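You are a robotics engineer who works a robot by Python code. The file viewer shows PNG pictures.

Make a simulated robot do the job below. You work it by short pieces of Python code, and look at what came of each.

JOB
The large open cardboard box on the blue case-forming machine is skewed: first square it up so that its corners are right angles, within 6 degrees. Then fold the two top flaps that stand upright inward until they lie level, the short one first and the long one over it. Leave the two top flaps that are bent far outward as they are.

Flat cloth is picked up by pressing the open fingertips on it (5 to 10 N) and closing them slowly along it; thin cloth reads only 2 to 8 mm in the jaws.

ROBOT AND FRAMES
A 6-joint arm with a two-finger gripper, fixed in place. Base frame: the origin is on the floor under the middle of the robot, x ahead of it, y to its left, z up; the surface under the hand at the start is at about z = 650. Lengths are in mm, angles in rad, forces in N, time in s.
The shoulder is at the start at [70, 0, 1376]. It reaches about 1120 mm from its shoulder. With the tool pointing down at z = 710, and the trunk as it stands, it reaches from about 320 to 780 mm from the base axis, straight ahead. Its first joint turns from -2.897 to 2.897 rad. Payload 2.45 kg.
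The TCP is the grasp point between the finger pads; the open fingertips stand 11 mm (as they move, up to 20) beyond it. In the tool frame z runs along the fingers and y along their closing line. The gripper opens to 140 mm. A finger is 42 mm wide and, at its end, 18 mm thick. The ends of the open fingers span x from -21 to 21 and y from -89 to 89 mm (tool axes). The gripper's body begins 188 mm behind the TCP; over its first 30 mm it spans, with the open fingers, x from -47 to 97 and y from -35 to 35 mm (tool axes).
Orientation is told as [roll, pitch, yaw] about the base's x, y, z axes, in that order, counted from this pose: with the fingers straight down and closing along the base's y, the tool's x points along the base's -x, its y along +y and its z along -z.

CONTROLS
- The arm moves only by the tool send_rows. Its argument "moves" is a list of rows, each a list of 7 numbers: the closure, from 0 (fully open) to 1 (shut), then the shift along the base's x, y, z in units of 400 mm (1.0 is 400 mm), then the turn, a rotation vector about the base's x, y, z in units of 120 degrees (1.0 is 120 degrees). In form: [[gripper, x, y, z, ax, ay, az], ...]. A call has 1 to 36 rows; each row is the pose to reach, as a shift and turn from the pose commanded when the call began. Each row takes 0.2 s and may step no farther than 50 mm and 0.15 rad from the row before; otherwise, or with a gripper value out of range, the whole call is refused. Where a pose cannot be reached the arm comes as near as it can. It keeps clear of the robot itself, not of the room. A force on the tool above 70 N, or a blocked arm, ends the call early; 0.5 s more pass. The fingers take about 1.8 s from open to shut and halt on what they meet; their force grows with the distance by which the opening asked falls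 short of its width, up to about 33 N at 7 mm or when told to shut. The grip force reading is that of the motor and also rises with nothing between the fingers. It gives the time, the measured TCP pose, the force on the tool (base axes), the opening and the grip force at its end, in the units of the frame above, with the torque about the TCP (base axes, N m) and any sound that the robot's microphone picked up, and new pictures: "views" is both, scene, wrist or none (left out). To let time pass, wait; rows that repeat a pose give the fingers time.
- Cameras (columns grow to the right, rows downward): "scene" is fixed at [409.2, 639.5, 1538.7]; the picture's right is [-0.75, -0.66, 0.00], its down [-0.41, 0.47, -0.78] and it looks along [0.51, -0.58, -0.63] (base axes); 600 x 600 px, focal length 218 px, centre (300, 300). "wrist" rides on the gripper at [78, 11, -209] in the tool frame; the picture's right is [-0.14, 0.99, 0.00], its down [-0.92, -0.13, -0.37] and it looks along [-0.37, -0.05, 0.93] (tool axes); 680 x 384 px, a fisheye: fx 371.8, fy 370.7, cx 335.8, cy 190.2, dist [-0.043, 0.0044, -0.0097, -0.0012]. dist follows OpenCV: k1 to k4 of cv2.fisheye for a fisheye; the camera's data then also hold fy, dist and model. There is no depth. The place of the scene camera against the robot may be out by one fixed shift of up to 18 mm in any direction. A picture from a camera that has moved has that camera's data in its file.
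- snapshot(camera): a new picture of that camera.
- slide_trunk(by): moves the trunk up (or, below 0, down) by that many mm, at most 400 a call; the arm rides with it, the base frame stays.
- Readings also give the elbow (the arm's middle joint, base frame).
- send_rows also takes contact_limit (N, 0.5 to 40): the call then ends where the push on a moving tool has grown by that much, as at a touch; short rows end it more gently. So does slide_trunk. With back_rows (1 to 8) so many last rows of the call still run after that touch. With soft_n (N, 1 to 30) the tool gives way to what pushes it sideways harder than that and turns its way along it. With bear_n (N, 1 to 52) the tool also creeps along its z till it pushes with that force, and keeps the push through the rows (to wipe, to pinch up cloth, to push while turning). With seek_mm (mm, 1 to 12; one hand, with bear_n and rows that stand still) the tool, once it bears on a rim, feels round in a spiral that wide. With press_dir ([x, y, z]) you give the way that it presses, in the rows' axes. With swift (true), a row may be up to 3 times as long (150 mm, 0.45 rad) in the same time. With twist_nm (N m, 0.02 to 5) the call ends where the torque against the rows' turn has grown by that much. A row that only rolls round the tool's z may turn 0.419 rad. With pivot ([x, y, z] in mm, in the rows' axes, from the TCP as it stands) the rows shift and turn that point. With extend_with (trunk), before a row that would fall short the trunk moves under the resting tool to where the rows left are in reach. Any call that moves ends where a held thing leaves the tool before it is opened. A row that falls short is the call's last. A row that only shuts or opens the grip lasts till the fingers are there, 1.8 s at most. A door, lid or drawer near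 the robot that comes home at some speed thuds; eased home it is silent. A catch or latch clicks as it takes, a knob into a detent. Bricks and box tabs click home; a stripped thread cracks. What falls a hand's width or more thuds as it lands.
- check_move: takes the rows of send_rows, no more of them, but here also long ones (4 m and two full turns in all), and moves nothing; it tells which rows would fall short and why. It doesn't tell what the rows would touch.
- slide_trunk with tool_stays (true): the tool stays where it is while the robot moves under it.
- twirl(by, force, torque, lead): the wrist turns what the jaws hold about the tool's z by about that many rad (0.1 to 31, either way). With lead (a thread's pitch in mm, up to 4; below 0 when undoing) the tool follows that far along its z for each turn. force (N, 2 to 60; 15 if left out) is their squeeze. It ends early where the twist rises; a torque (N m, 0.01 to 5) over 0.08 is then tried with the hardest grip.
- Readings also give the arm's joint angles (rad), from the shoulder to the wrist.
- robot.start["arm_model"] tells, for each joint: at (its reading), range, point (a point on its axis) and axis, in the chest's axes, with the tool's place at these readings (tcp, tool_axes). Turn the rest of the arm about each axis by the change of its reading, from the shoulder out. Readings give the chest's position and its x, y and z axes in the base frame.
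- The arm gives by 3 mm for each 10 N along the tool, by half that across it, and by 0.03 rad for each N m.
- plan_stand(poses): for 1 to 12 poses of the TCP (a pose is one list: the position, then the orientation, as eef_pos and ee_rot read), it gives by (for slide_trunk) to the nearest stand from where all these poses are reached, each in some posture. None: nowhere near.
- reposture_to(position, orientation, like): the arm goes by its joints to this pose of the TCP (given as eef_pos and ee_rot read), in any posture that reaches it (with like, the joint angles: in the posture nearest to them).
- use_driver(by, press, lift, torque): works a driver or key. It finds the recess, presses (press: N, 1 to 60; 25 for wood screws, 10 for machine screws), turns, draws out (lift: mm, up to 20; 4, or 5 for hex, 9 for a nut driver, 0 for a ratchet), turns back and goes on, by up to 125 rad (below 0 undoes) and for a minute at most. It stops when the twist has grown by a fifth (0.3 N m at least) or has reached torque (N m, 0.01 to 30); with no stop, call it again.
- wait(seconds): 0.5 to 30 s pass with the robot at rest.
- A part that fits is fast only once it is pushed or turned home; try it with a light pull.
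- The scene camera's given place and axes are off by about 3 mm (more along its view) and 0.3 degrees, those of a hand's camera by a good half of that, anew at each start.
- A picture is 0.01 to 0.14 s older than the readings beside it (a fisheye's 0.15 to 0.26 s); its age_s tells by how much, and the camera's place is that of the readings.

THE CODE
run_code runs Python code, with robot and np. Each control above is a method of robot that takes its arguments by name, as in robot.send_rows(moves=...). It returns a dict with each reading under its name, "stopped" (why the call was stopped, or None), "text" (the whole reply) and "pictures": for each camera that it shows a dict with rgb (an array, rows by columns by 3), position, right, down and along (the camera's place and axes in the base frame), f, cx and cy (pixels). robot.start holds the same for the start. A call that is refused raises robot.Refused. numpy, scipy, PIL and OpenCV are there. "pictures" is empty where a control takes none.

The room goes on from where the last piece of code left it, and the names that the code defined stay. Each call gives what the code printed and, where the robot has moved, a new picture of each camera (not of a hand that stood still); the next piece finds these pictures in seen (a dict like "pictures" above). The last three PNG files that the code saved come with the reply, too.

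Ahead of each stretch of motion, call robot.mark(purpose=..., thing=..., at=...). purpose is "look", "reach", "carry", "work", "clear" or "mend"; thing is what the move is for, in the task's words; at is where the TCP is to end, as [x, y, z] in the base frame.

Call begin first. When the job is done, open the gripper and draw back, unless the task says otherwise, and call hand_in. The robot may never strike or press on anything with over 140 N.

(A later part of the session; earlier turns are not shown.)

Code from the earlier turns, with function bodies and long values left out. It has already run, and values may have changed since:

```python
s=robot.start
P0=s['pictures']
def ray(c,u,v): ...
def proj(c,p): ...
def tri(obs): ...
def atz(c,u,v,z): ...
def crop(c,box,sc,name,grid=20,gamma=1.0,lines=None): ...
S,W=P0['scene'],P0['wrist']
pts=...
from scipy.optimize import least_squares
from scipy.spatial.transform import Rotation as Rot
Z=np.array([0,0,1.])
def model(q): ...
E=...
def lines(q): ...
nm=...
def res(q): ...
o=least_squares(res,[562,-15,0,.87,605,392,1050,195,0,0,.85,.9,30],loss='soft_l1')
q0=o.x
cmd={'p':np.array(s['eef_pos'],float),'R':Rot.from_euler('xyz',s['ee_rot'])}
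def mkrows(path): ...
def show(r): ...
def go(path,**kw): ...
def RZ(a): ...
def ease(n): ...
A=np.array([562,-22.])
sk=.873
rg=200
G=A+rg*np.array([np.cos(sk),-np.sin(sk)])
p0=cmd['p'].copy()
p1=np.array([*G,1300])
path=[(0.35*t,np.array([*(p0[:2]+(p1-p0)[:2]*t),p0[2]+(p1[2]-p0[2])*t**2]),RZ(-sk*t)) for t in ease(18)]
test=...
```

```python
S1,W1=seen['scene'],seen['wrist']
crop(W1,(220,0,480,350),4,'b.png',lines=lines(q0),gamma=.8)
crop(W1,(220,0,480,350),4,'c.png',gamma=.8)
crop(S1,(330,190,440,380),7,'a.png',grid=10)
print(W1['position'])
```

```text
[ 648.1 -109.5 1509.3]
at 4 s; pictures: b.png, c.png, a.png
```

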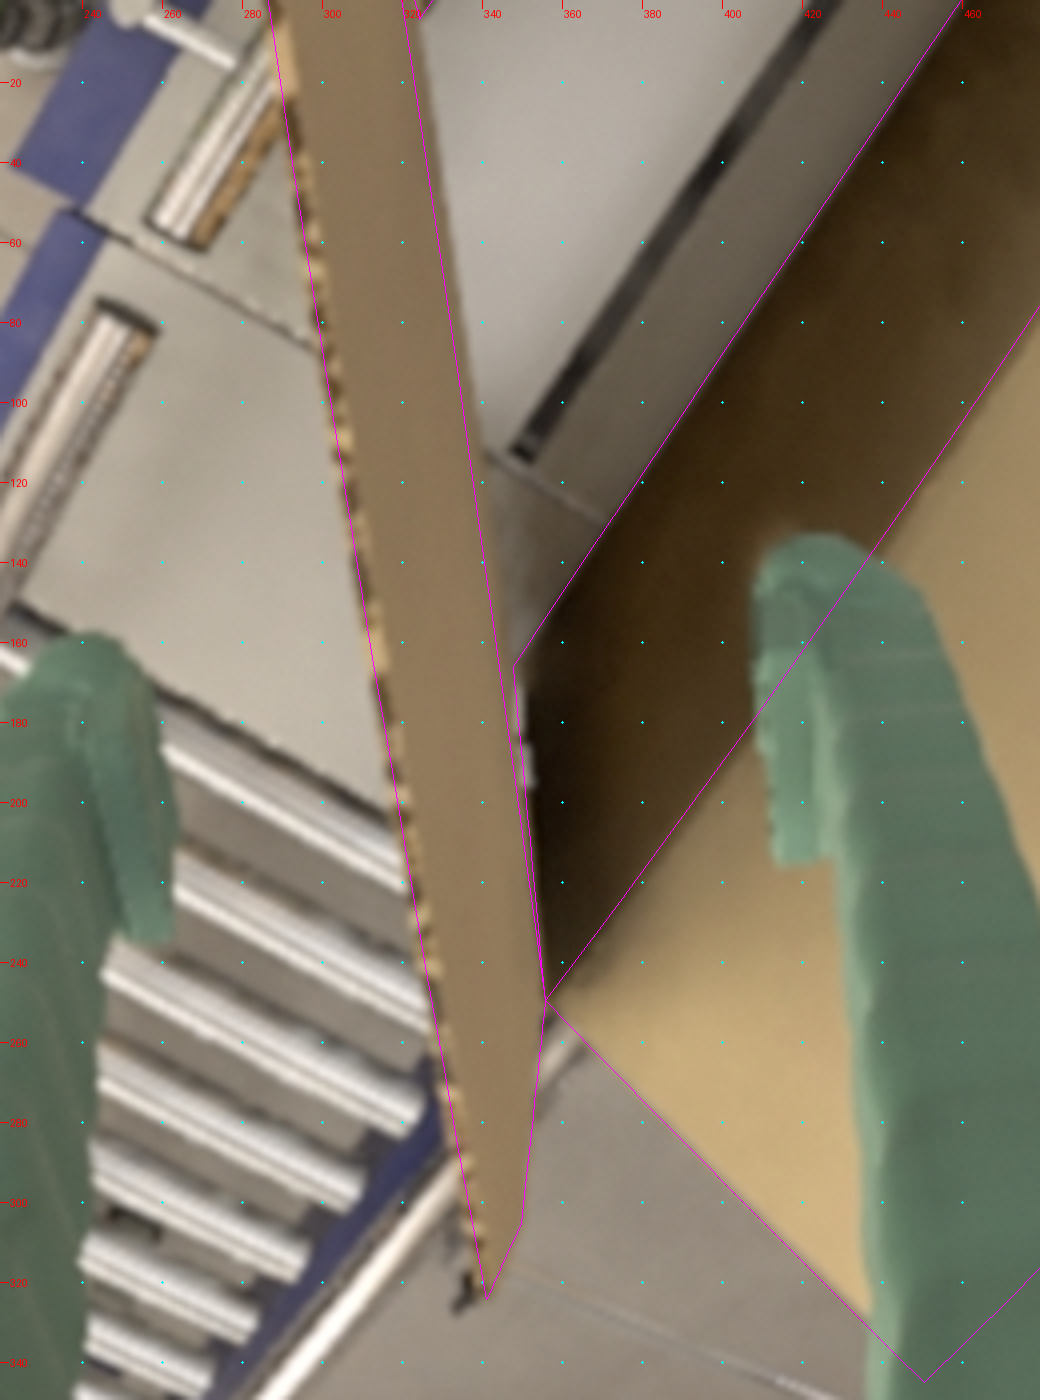

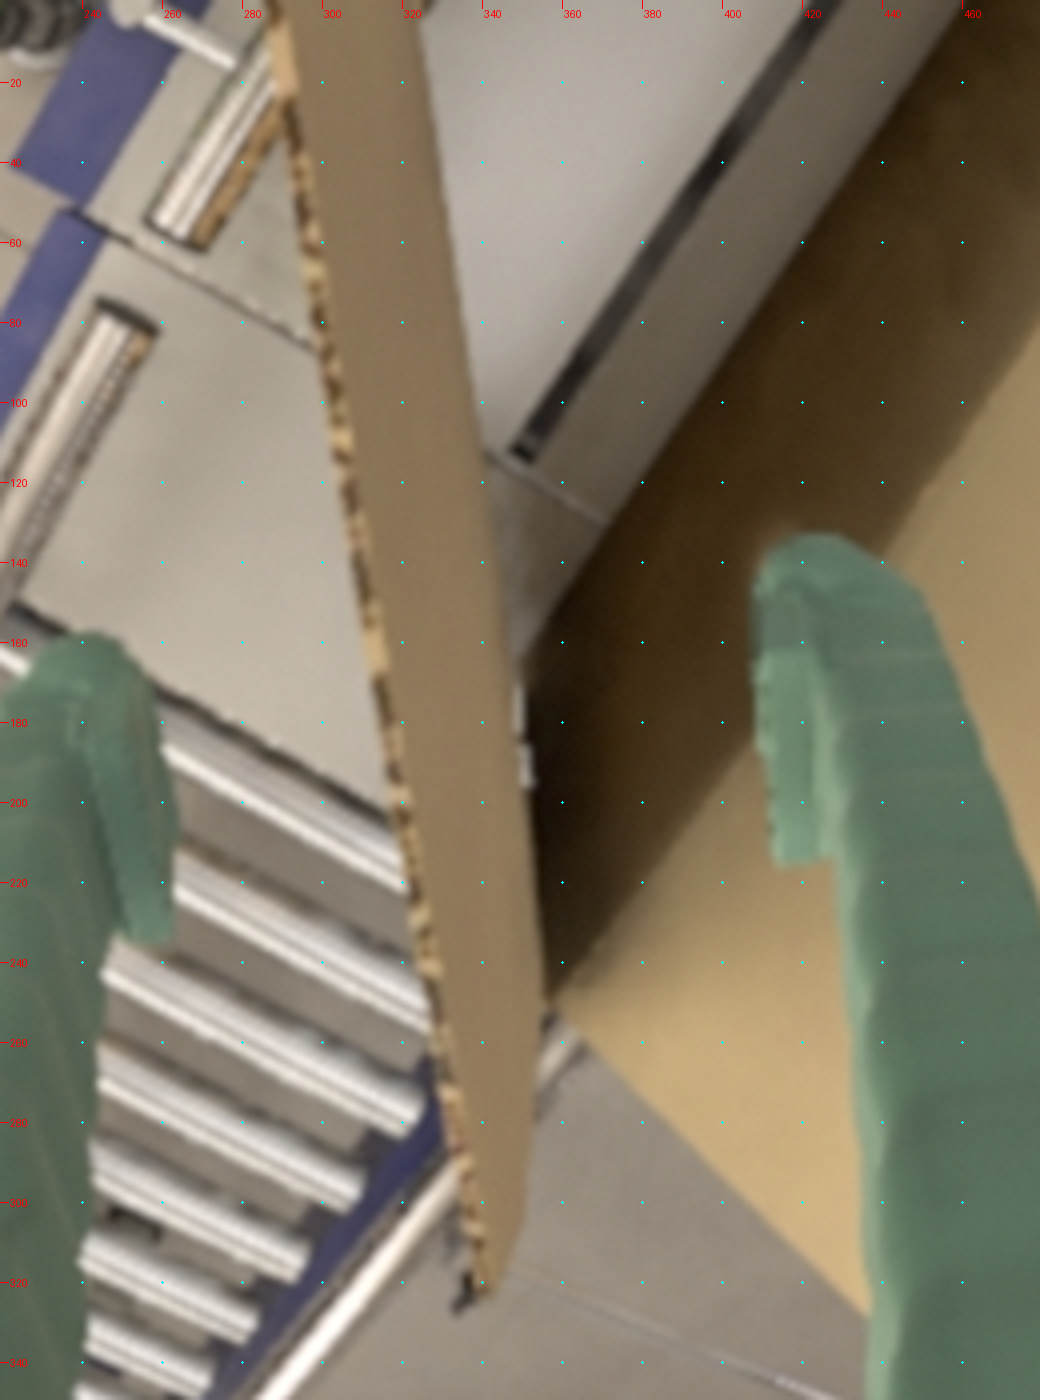

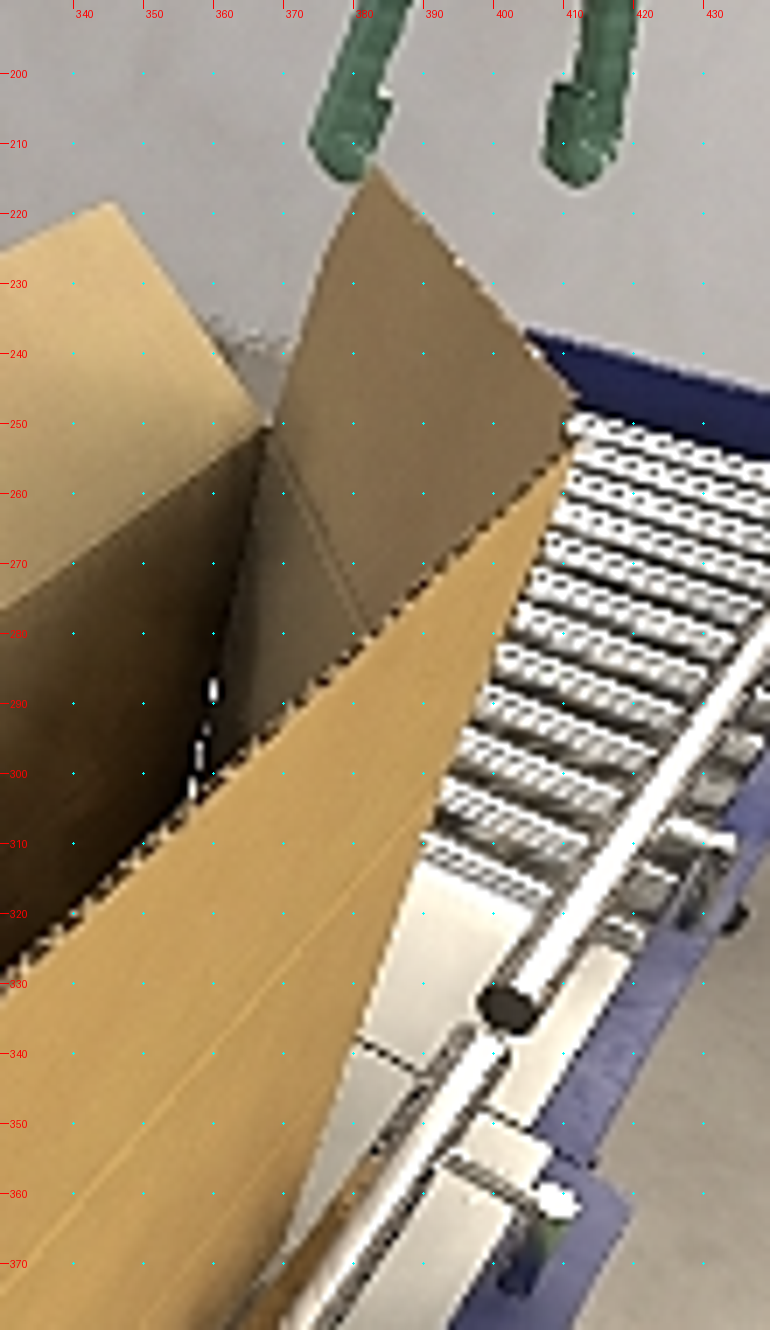

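```python
obs=[(k,S,pts[n][0]) for k,n in nm.items() if k!='At']+[(k,W,pts[n][1]) for k,n in nm.items()]
obs+=[('At',S,(412,252.5)),('As',S,(412,246.5)),('A',S,(391,304)),('Ds',W1,(341,325)),('D',W1,(356.5,250)),('D0',W1,(349,165)),('C0',W,(345,196)),('B0',S,(274,498)),('A0',S,(369.5,370)),('As',W,(85,227))]
def res(q):
    m=model(q);r=[]
    for k,c,u in obs:
        r+=list(proj(c,m[k]-(q[13:16] if c is S else 0))-u)
    return np.array(r+list(q[13:16]/8))
o=least_squares(res,list(q0)+[0,0,0],loss='soft_l1');q1=o.x
np.set_printoptions(suppress=True,linewidth=150)
print(q1.round(3),o.fun.round(1)); print({k:v.round() for k,v in model(q1).items()})
```

```text
[ 567.252  -26.846   -0.       0.872  615.459  391.441 1047.151  194.753   -0.053   -0.106    0.85     0.895   32.373    5.551   -0.869   -1.164] [-1.  -0.   0.6 -0.1  0.4  0.4  0.5  0.9 -0.5 -0.1  0.1 -0.1  0.3  0.4  0.5  0.1 -0.2  0.2  1.4 -0.7 -0.4  0.3 -1.   0.7 -0.3  0.5  0.1  0.5  0.8
  0.6  0.1  1.2  0.   0.2 -0.8 -0.2 -0.8  0.2  0.2 -0.4 -0.5  0.2  0.6 -2.6  0.1 -0.4  0.  -0.6 -0.9  0.5 -1.3 -0.  -0.8  0.4 -0.2 -3.   0.7 -1.3
  0.7 -0.1 -0.1]
{'A': array([ 567.,  -27., 1047.]), 'B': array([ 568.,  589., 1047.]), 'C': array([ 819.,  289., 1047.]), 'D': array([ 819., -327., 1047.]), 'At': array([ 557.,  -27., 1242.]), 'Bt': array([ 557.,  589., 1242.]), 'Ct': array([ 966.,  289., 1176.]), 'Dt': array([ 965., -327., 1176.]), 'As': array([ 572.,  -65., 1241.]), 'Ds': array([ 782., -315., 1241.]), 'Bs': array([ 705.,  662., 1169.]), 'Cs': array([ 915.,  411., 1169.]), 'Am': array([ 557.,  -35., 1173.]), 'Dm': array([ 809., -335., 1173.]), 'Bm': array([ 643.,  652., 1126.]), 'Cm': array([ 895.,  352., 1126.]), 'A0': array([567., -27., 650.]), 'B0': array([568., 589., 650.]), 'C0': array([819., 289., 650.]), 'D0':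 array([ 819., -327.,  650.])}
at 4 s; pictures: none, as the robot has not moved
```

```python
A=np.array([566,-25.]);zg=1085
G=A+rg*np.array([np.cos(sk),-np.sin(sk)])
p0=cmd['p'].copy();p1=np.array([*G,zg])
robot.mark(purpose='reach',thing='upright short flap of the box',at=p1.tolist())
path=[(0.35+0.3*t*t,p0+(p1-p0)*t,RZ(-sk)) for t in ease(10)]+[(1,p1,RZ(-sk))]
r=go(path)
```

```text
{'stopped': None, 'time_s': 7.8, 'eef_pos': [694.7, -178.2, 1086.0], 'ee_rot': [-0.001, -0.002, -0.874], 'force': [-1.2, -1.4, -0.7], 'ft_torque': [0.01, 0.01, -0.01], 'finger_gap': 4.0, 'grasp_force': 30.8, 'joint angles': [0.279, 0.829, 0.0, 1.461, 0.0, 0.852, 0.597]}
at 8 s; pictures: scene, wrist
```

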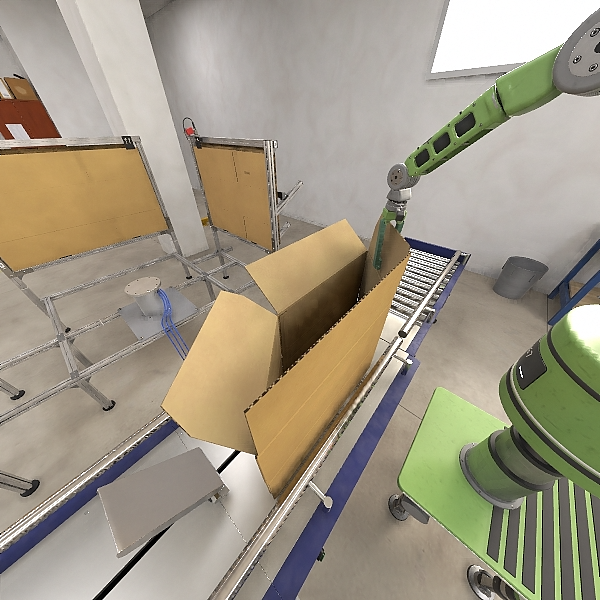

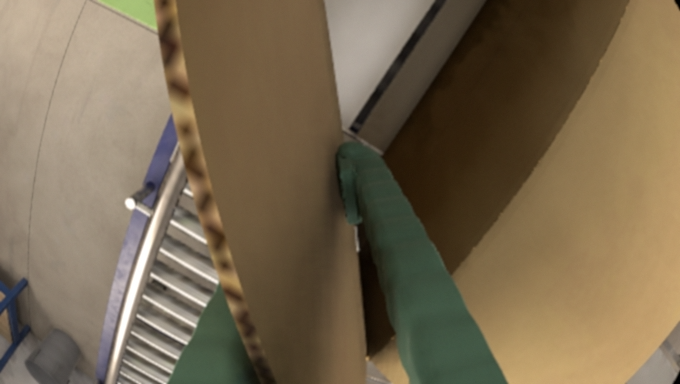

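```python
def arcpose(a): return (1,np.array([*(A+rg*np.array([np.cos(a),np.sin(a)])),zg]),RZ(a))
robot.mark(purpose='work',thing='square up the box',at=arcpose(0)[1].tolist())
a0,a1=-sk,-sk+.3
r=go([arcpose(a0+(a1-a0)*t) for t in np.arange(1,9)/8],contact_limit=30)
```

```text
{'stopped': None, 'time_s': 10.8, 'eef_pos': [731.9, -133.8, 1084.9], 'ee_rot': [-0.002, 0.003, -0.582], 'force': [0.5, 0.6, 0.7], 'ft_torque': [0.21, 0.19, -0.25], 'finger_gap': 4.0, 'grasp_force': 31.0, 'joint angles': [0.199, 0.888, 0.0, 1.339, 0.002, 0.918, 0.38]}
at 11 s; pictures: scene, wrist
```

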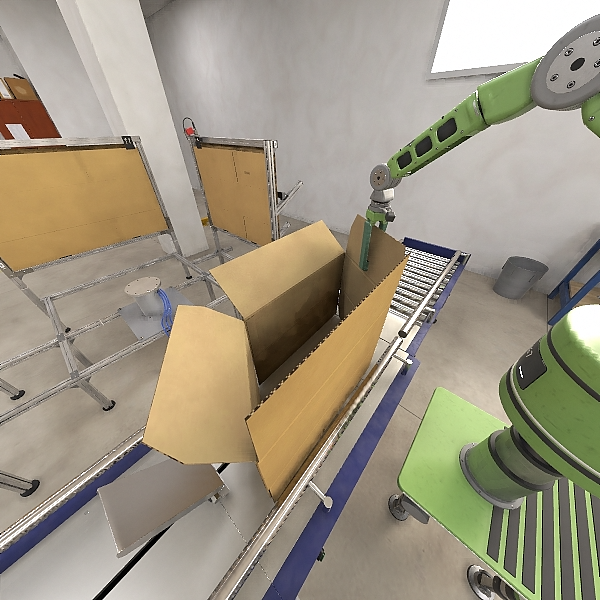

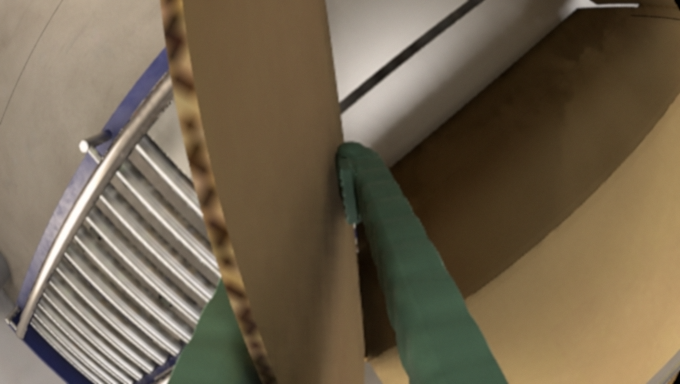

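```python
def SC(c):
    c=dict(c);c['position']=np.array(c['position'])+q1[13:16];return c
S2,W2=SC(seen['scene']),seen['wrist']
q=q1.copy();q[3]=.59;q[9]=-.03
crop(S2,(120,190,430,510),4,'a.png',lines=lines(q))
crop(W2,(0,0,680,384),2,'b.png',grid=40,lines=lines(q))
```

```text
at 11 s; pictures: a.png, b.png
```

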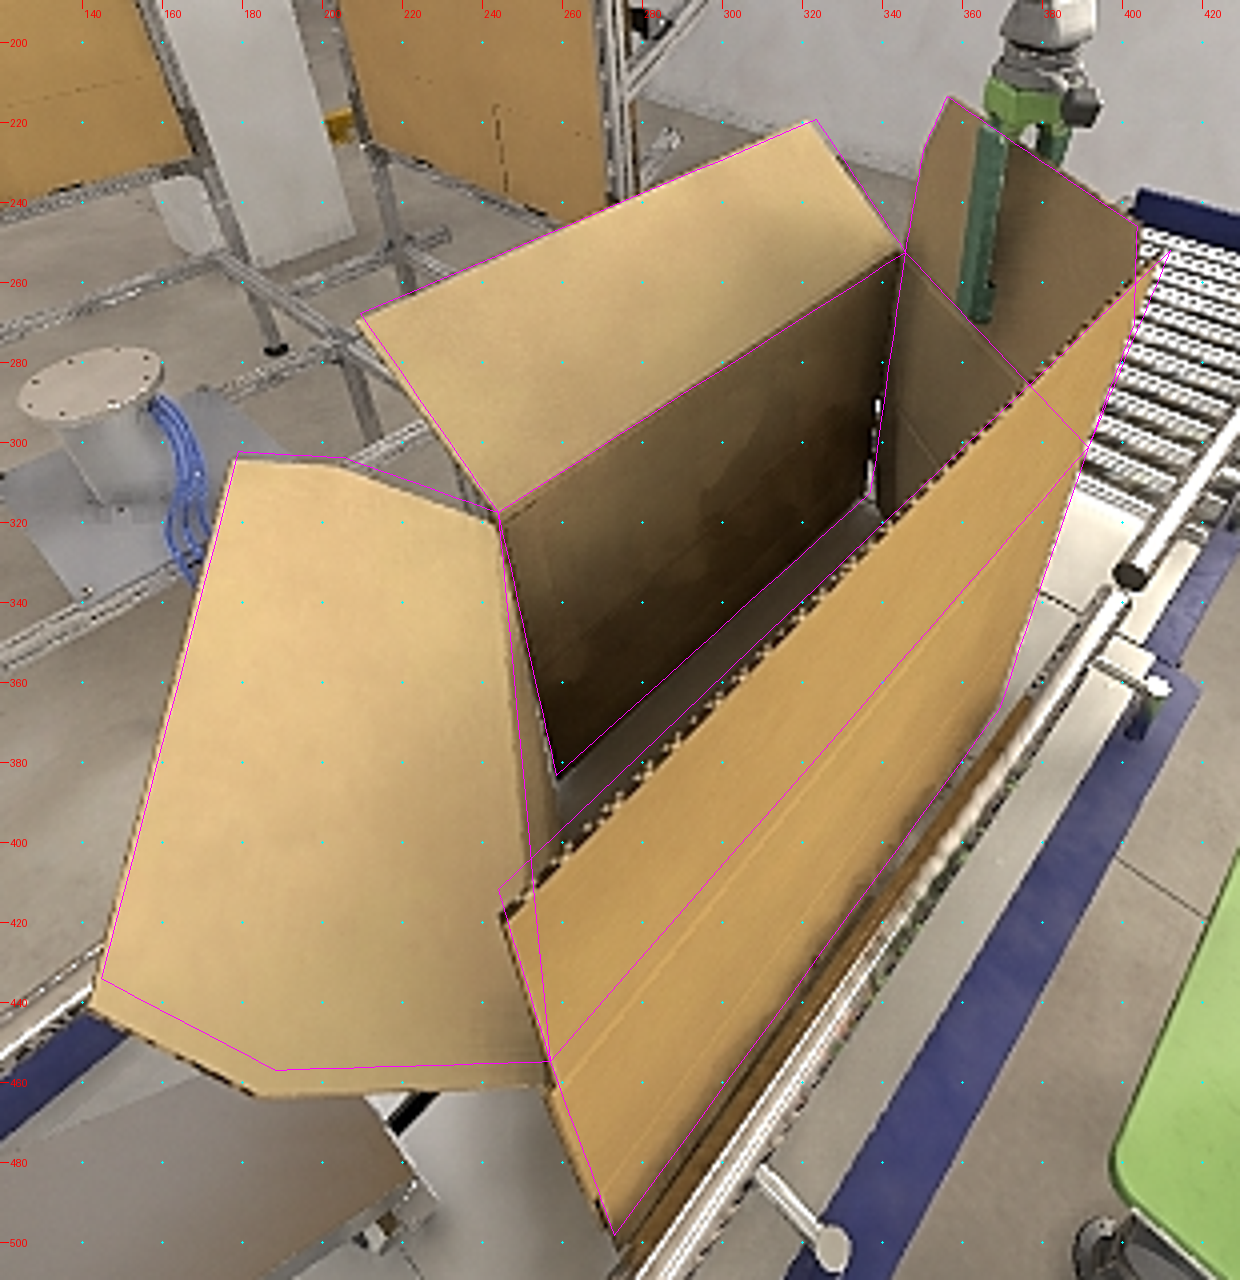

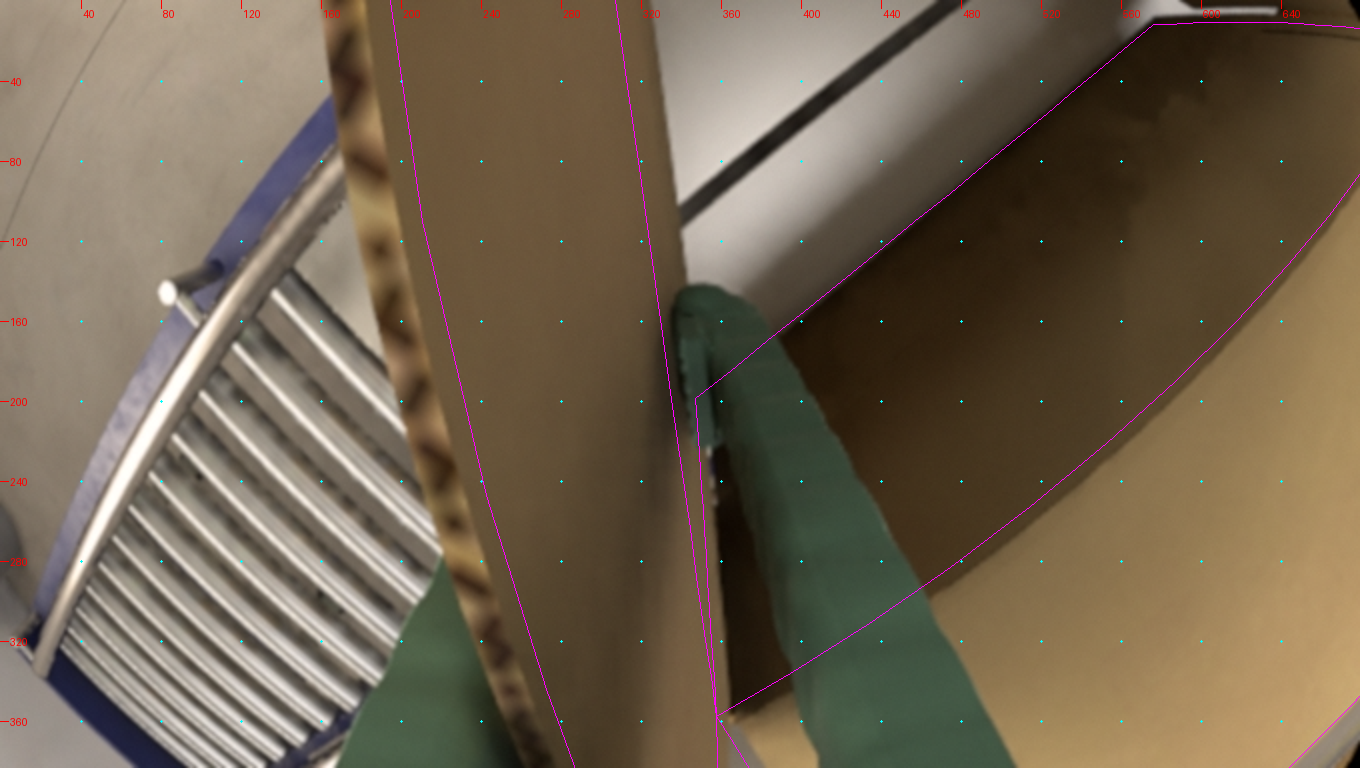

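```python
a0,a1=-sk+.3,0.0
r=go([arcpose(a0+(a1-a0)*t) for t in np.arange(1,15)/14],contact_limit=30)
S3,W3=SC(robot.snapshot(camera='scene')['pictures']['scene']),robot.snapshot(camera='wrist')['pictures']['wrist']
q=q1.copy();q[3]=.0;q[9]=-.07;q[1]+=8;q[0]-=3
crop(S3,(90,190,430,540),4,'a.png',lines=lines(q))
crop(W3,(0,0,680,384),2,'b.png',grid=40,lines=lines(q))
```

```text
{'stopped': None, 'time_s': 15.8, 'eef_pos': [764.2, -26.1, 1084.7], 'ee_rot': [-0.001, 0.003, -0.003], 'force': [1.0, -1.3, 0.0], 'ft_torque': [0.0, 0.03, -0.17], 'finger_gap': 4.0, 'grasp_force': 30.6, 'joint angles': [0.038, 0.935, 0.0, 1.243, 0.0, 0.967, -0.035]}
at 16 s; pictures: scene, wrist, a.png, b.png
```

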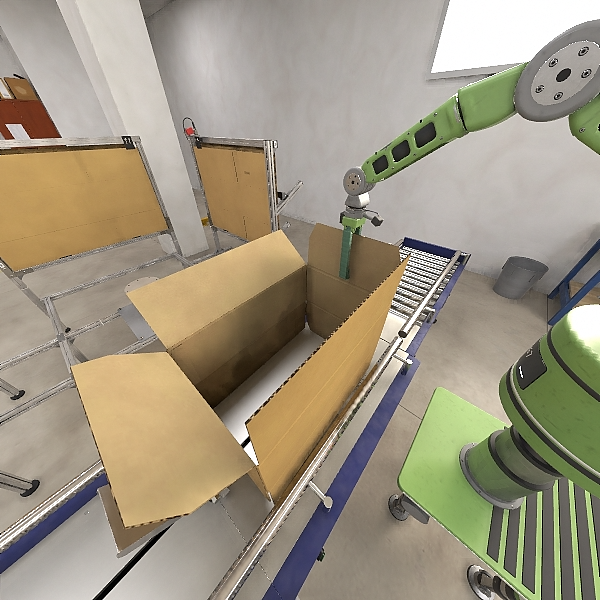

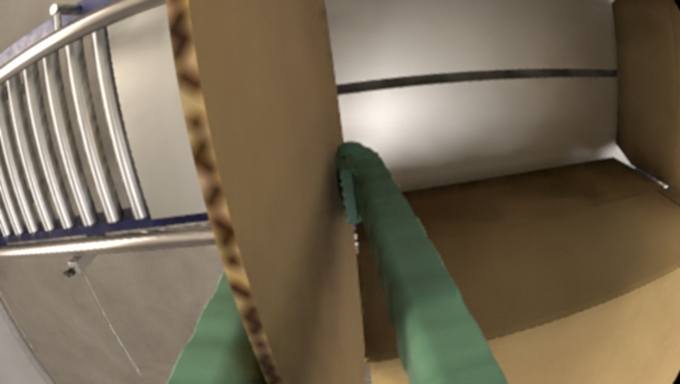

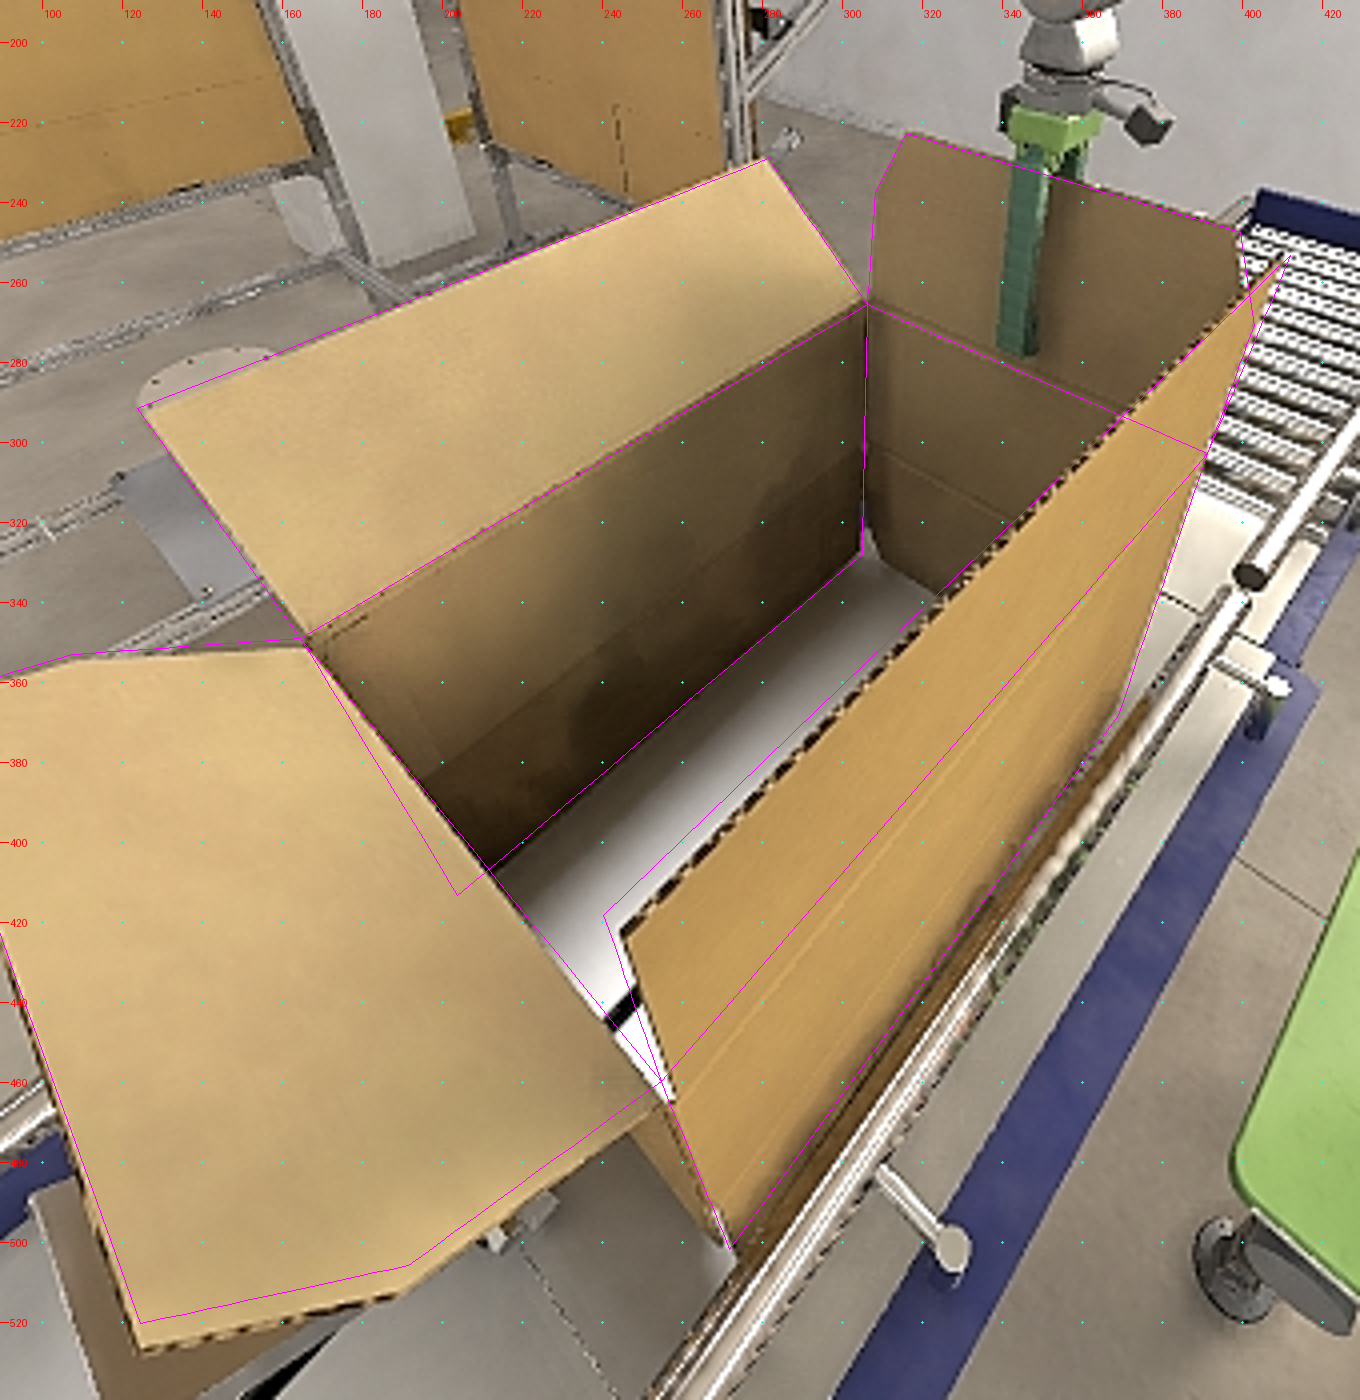

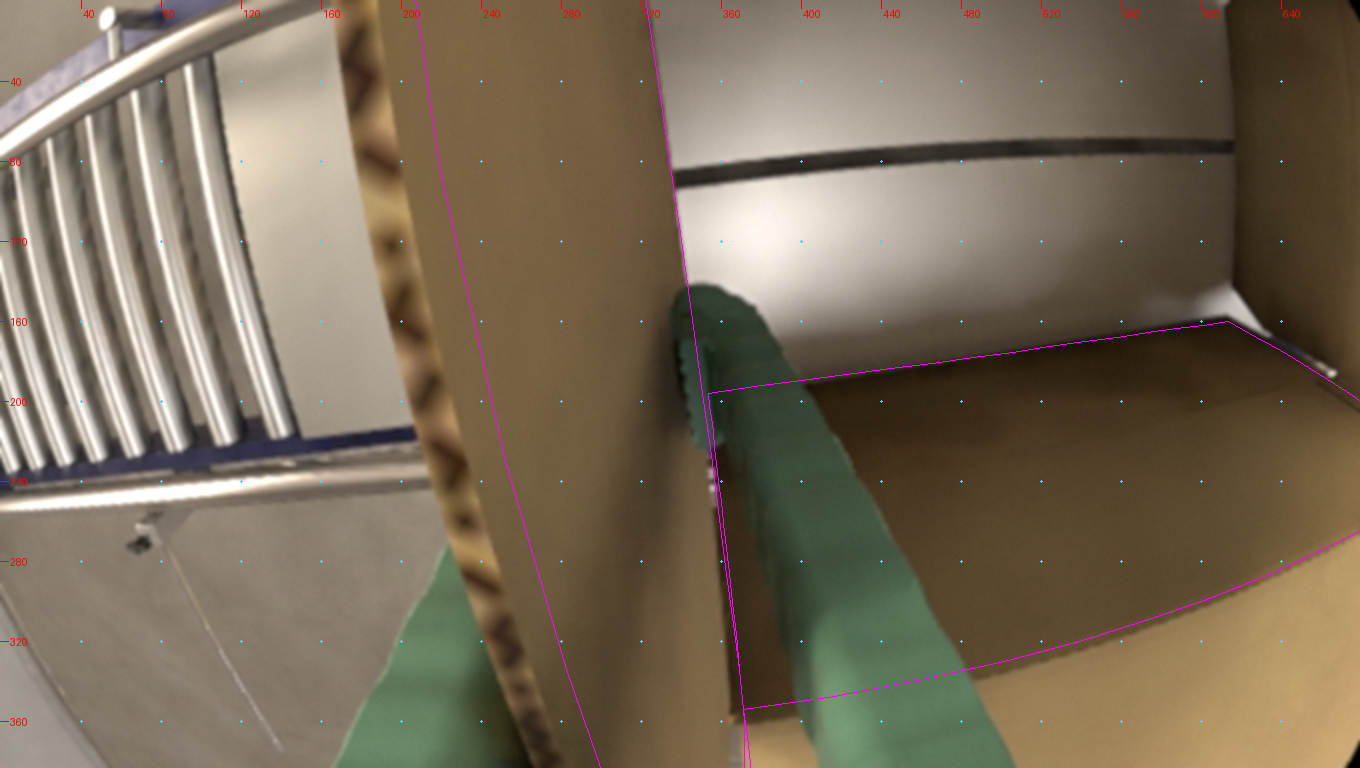

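```python
def fit(obs,q,free):
    q=q.copy()
    def f(x):
        q[free]=x;m=model(q);return np.concatenate([proj(c,m[k])-u for k,c,u in obs])
    o=least_squares(f,q[free],loss='soft_l1');q[free]=o.x
    print(q[:13].round(3),'skew deg',np.degrees(q[3]).round(1),'res',o.fun.round(1));return q
ob=[('A',S3,(391,305)),('B',S3,(257,465)),('C',S3,(165.5,350)),('D',S3,(306,265)),('At',S3,(411,252.5)),('Bt',S3,(244.5,422.5)),('Ct',S3,(125,292)),('Dt',S3,(281.5,229)),('Bs',S3,(124,526.5)),('Ds',S3,(316.5,222.5)),('C0',W3,(613,158)),('D',W3,(366,360))]
q3=fit(ob,q,[0,1,2,3])
for k,c,u in ob[:4]: print(k,atz(c,*u,1047))
```

```text
[ 568.851  -16.728    0.02     0.038  615.459  391.441 1047.151  194.753   -0.053   -0.07     0.85     0.895   32.373] skew deg 2.2 res [-1.1 -2.4 -0.2 -0.6  2.3 -0.4  0.3 -0.  -0.6  0.6 -1.3  1.3  0.7  0.5 -0.4 -0.2  0.9 -0.6 -0.7 -0.2 -0.4 -0.9  0.9 -2.3]
A [ 560.5   -6.7 1047. ]
B [ 555.5  599.  1047. ]
C [ 951.5  596.3 1047. ]
D [ 961.3  -23.1 1047. ]
at 16 s; pictures: none, as the robot has not moved
```

```python
robot.mark(purpose='work',thing='square up the box',at=arcpose(.05)[1].tolist())
e=arcpose(.05)
r=go([arcpose(.025),e,(0.55,e[1],e[2])])
S4,W4=SC(robot.snapshot(camera='scene')['pictures']['scene']),robot.snapshot(camera='wrist')['pictures']['wrist']
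q=q3.copy();q[3]=.0
crop(S4,(90,190,430,540),4,'a.png',lines=lines(q))
crop(W4,(0,0,680,384),2,'b.png',grid=40,lines=lines(q))
```

```text
{'stopped': None, 'time_s': 17.3, 'eef_pos': [766.5, -14.9, 1086.1], 'ee_rot': [0.001, 0.004, 0.049], 'force': [0.4, -0.2, -0.6], 'ft_torque': [0.04, -0.01, 0.0], 'finger_gap': 63.3, 'grasp_force': 0.1, 'joint angles': [0.023, 0.935, 0.0, 1.241, 0.002, 0.97, -0.072]}
at 17 s; pictures: scene, wrist, a.png, b.png
```

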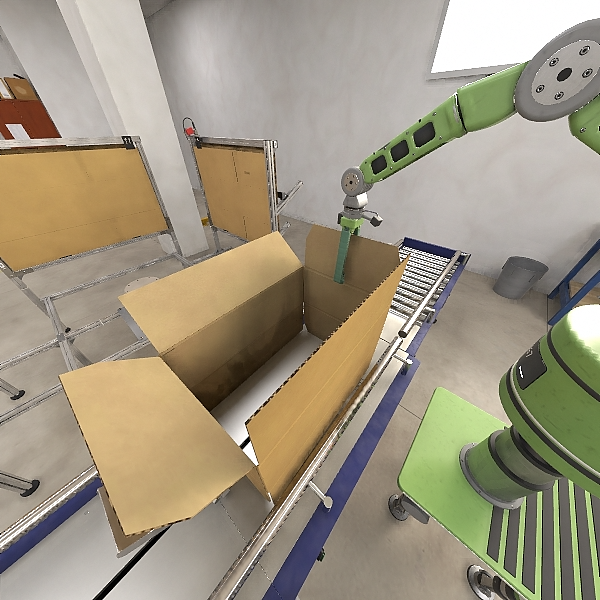

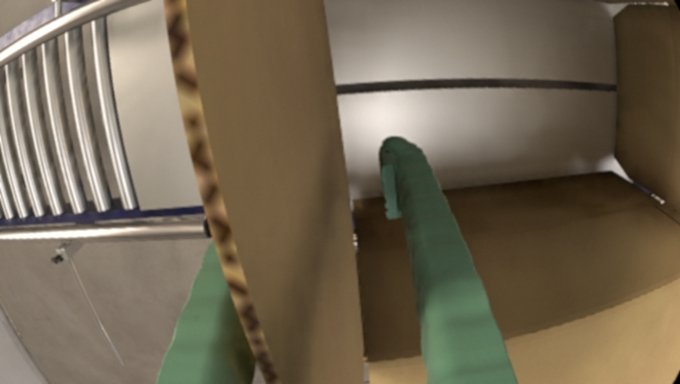

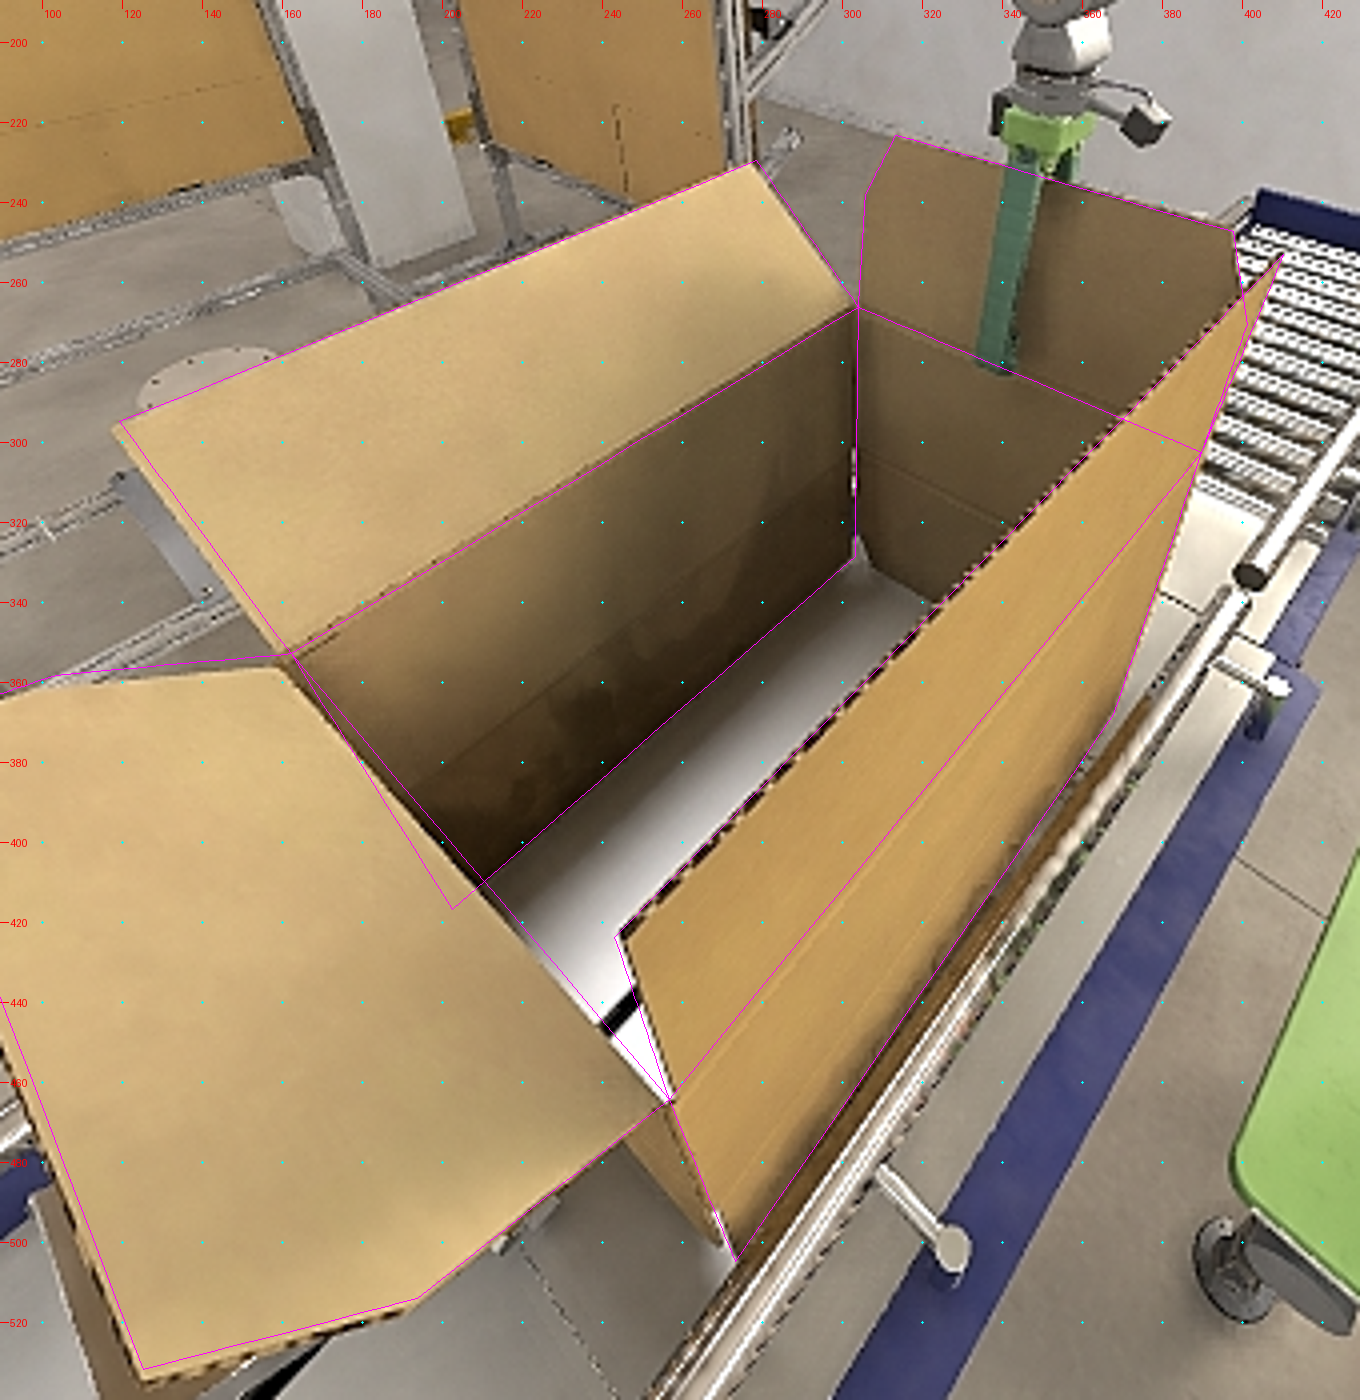

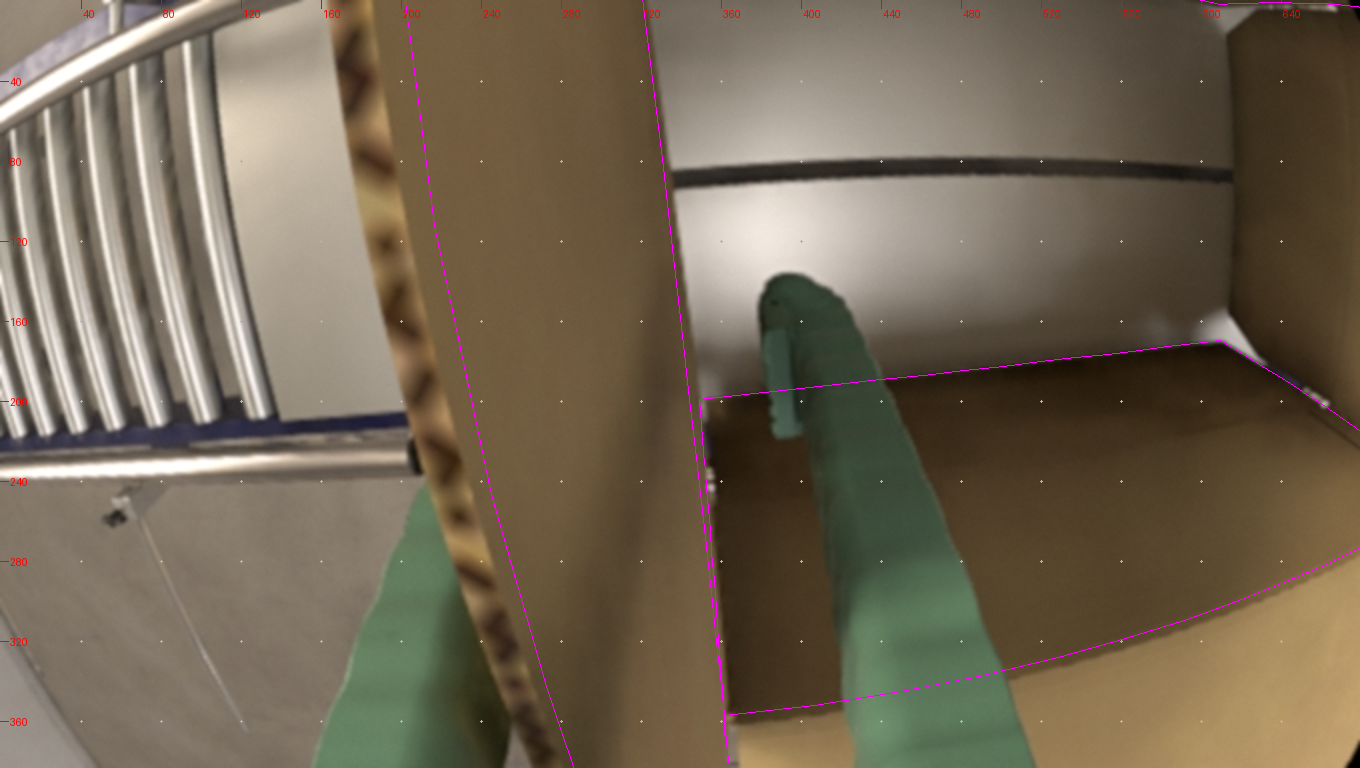

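```python
ob=[('A',S4,(391,305)),('B',S4,(257,465)),('C',S4,(160,355)),('D',S4,(303.5,266)),('At',S4,(410.5,252.5)),('Bt',S4,(244,422.5)),('Ct',S4,(117.5,296)),('Dt',S4,(277.5,230)),('Bs',S4,(125,535)),('Ds',S4,(312.5,223.5)),('C0',W4,(611,170)),('D',W4,(364,360))]
q4=fit(ob,q3,[0,1,2,3]);m=model(q4)
ys=q4[2]-q4[3];ns=np.array([-np.sin(ys),np.cos(ys),0]);Hs=(m['A']+m['D'])/2;print(Hs,ys)
def shortpose(deg,rr=165):
    t=np.radians(deg);u=np.sin(t)*ns+np.cos(t)*Z;n=np.cos(t)*ns-np.sin(t)*Z
    return (0.55,Hs+rr*u-11.5*n+40*ns+9*Z,RZ(.045))
robot.mark(purpose='reach',thing='top edge of the upright short flap',at=shortpose(-7)[1].tolist())
p0=cmd['p'].copy();p1=shortpose(-7)[1];print(p1)
path=[(.55,np.array([*(p0[:2]+(p1-p0)[:2]*t**3),p0[2]+(p1[2]-p0[2])*t]),RZ(.045)) for t in ease(6)]
r=go(path)
robot.mark(purpose='work',thing='fold the short flap inward',at=shortpose(90)[1].tolist())
r=go([shortpose(d) for d in np.linspace(-7,35,9)[1:]])
```

```text
[ 571.171  -16.38     0.026   -0.003  615.459  391.441 1047.151  194.753   -0.053   -0.07     0.85     0.895   32.373] skew deg -0.2 res [-1.7 -2.6  0.  -0.1  1.2 -1.1 -0.3  0.4 -0.9  0.4 -0.5  2.   0.4 -0.2  0.2 -0.1  0.6 -0.9 -0.  -0.2 -0.5 -0.6  1.4 -1.6]
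[ 766.81426648  -10.86830615 1047.15136989] 0.028164945297099554
[ 766.57553599   -2.3943907  1218.51998746]
{'stopped': None, 'time_s': 19.0, 'eef_pos': [765.5, -4.2, 1220.5], 'ee_rot': [0.001, 0.0, 0.047], 'force': [0.3, -0.7, -1.0], 'ft_torque': [0.01, 0.02, 0.0], 'finger_gap': 63.3, 'grasp_force': 0.1, 'joint angles': [0.005, 0.787, 0.0, 1.154, 0.0, 1.203, -0.052]}
{'stopped': None, 'time_s': 21.1, 'eef_pos': [764.1, 114.2, 1198.8], 'ee_rot': [0.001, 0.0, 0.047], 'force': [0.2, 0.4, 0.2], 'ft_torque': [0.0, -0.01, -0.06], 'finger_gap': 63.3, 'grasp_force': 0.4, 'joint angles': [-0.166, 0.829, 0.0, 1.133, -0.002, 1.18, 0.119]}
at 21 s; pictures: scene, wrist
```

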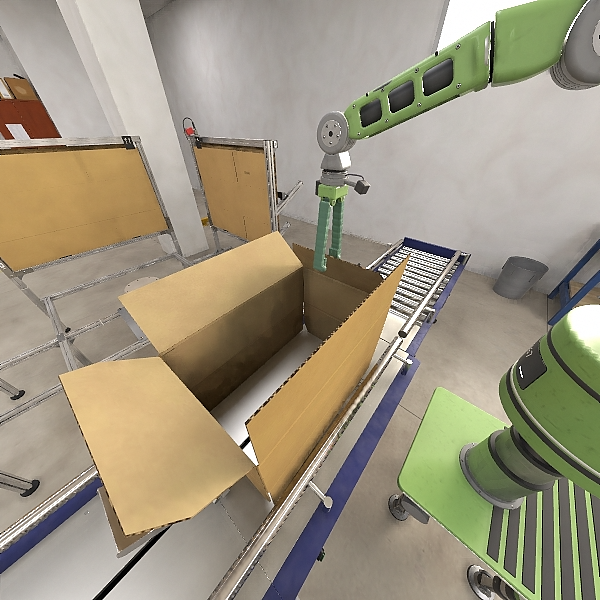

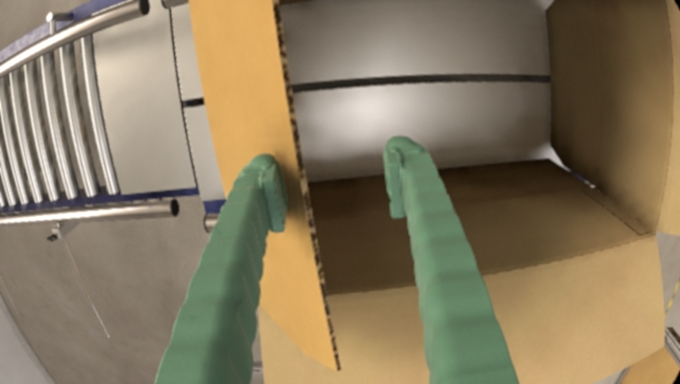

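```python
r=go([shortpose(d) for d in np.linspace(35,86,10)[1:]])
def snap():
    return SC(robot.snapshot(camera='scene')['pictures']['scene']),robot.snapshot(camera='wrist')['pictures']['wrist']
S5,W5=snap()
q=q4.copy();q[9]=np.radians(86)
crop(S5,(230,200,430,360),6,'a.png',lines=lines(q),grid=10)
crop(W5,(0,0,680,384),2,'b.png',grid=40,lines=lines(q))
```

```text
{'stopped': None, 'time_s': 23.5, 'eef_pos': [761.5, 191.8, 1079.9], 'ee_rot': [0.001, 0.0, 0.047], 'force': [-0.3, 1.1, 0.2], 'ft_torque': [-0.01, -0.01, 0.0], 'finger_gap': 63.3, 'grasp_force': 0.0, 'joint angles': [-0.272, 0.993, 0.0, 1.138, 0.0, 1.011, 0.225]}
at 24 s; pictures: scene, wrist, a.png, b.png
```

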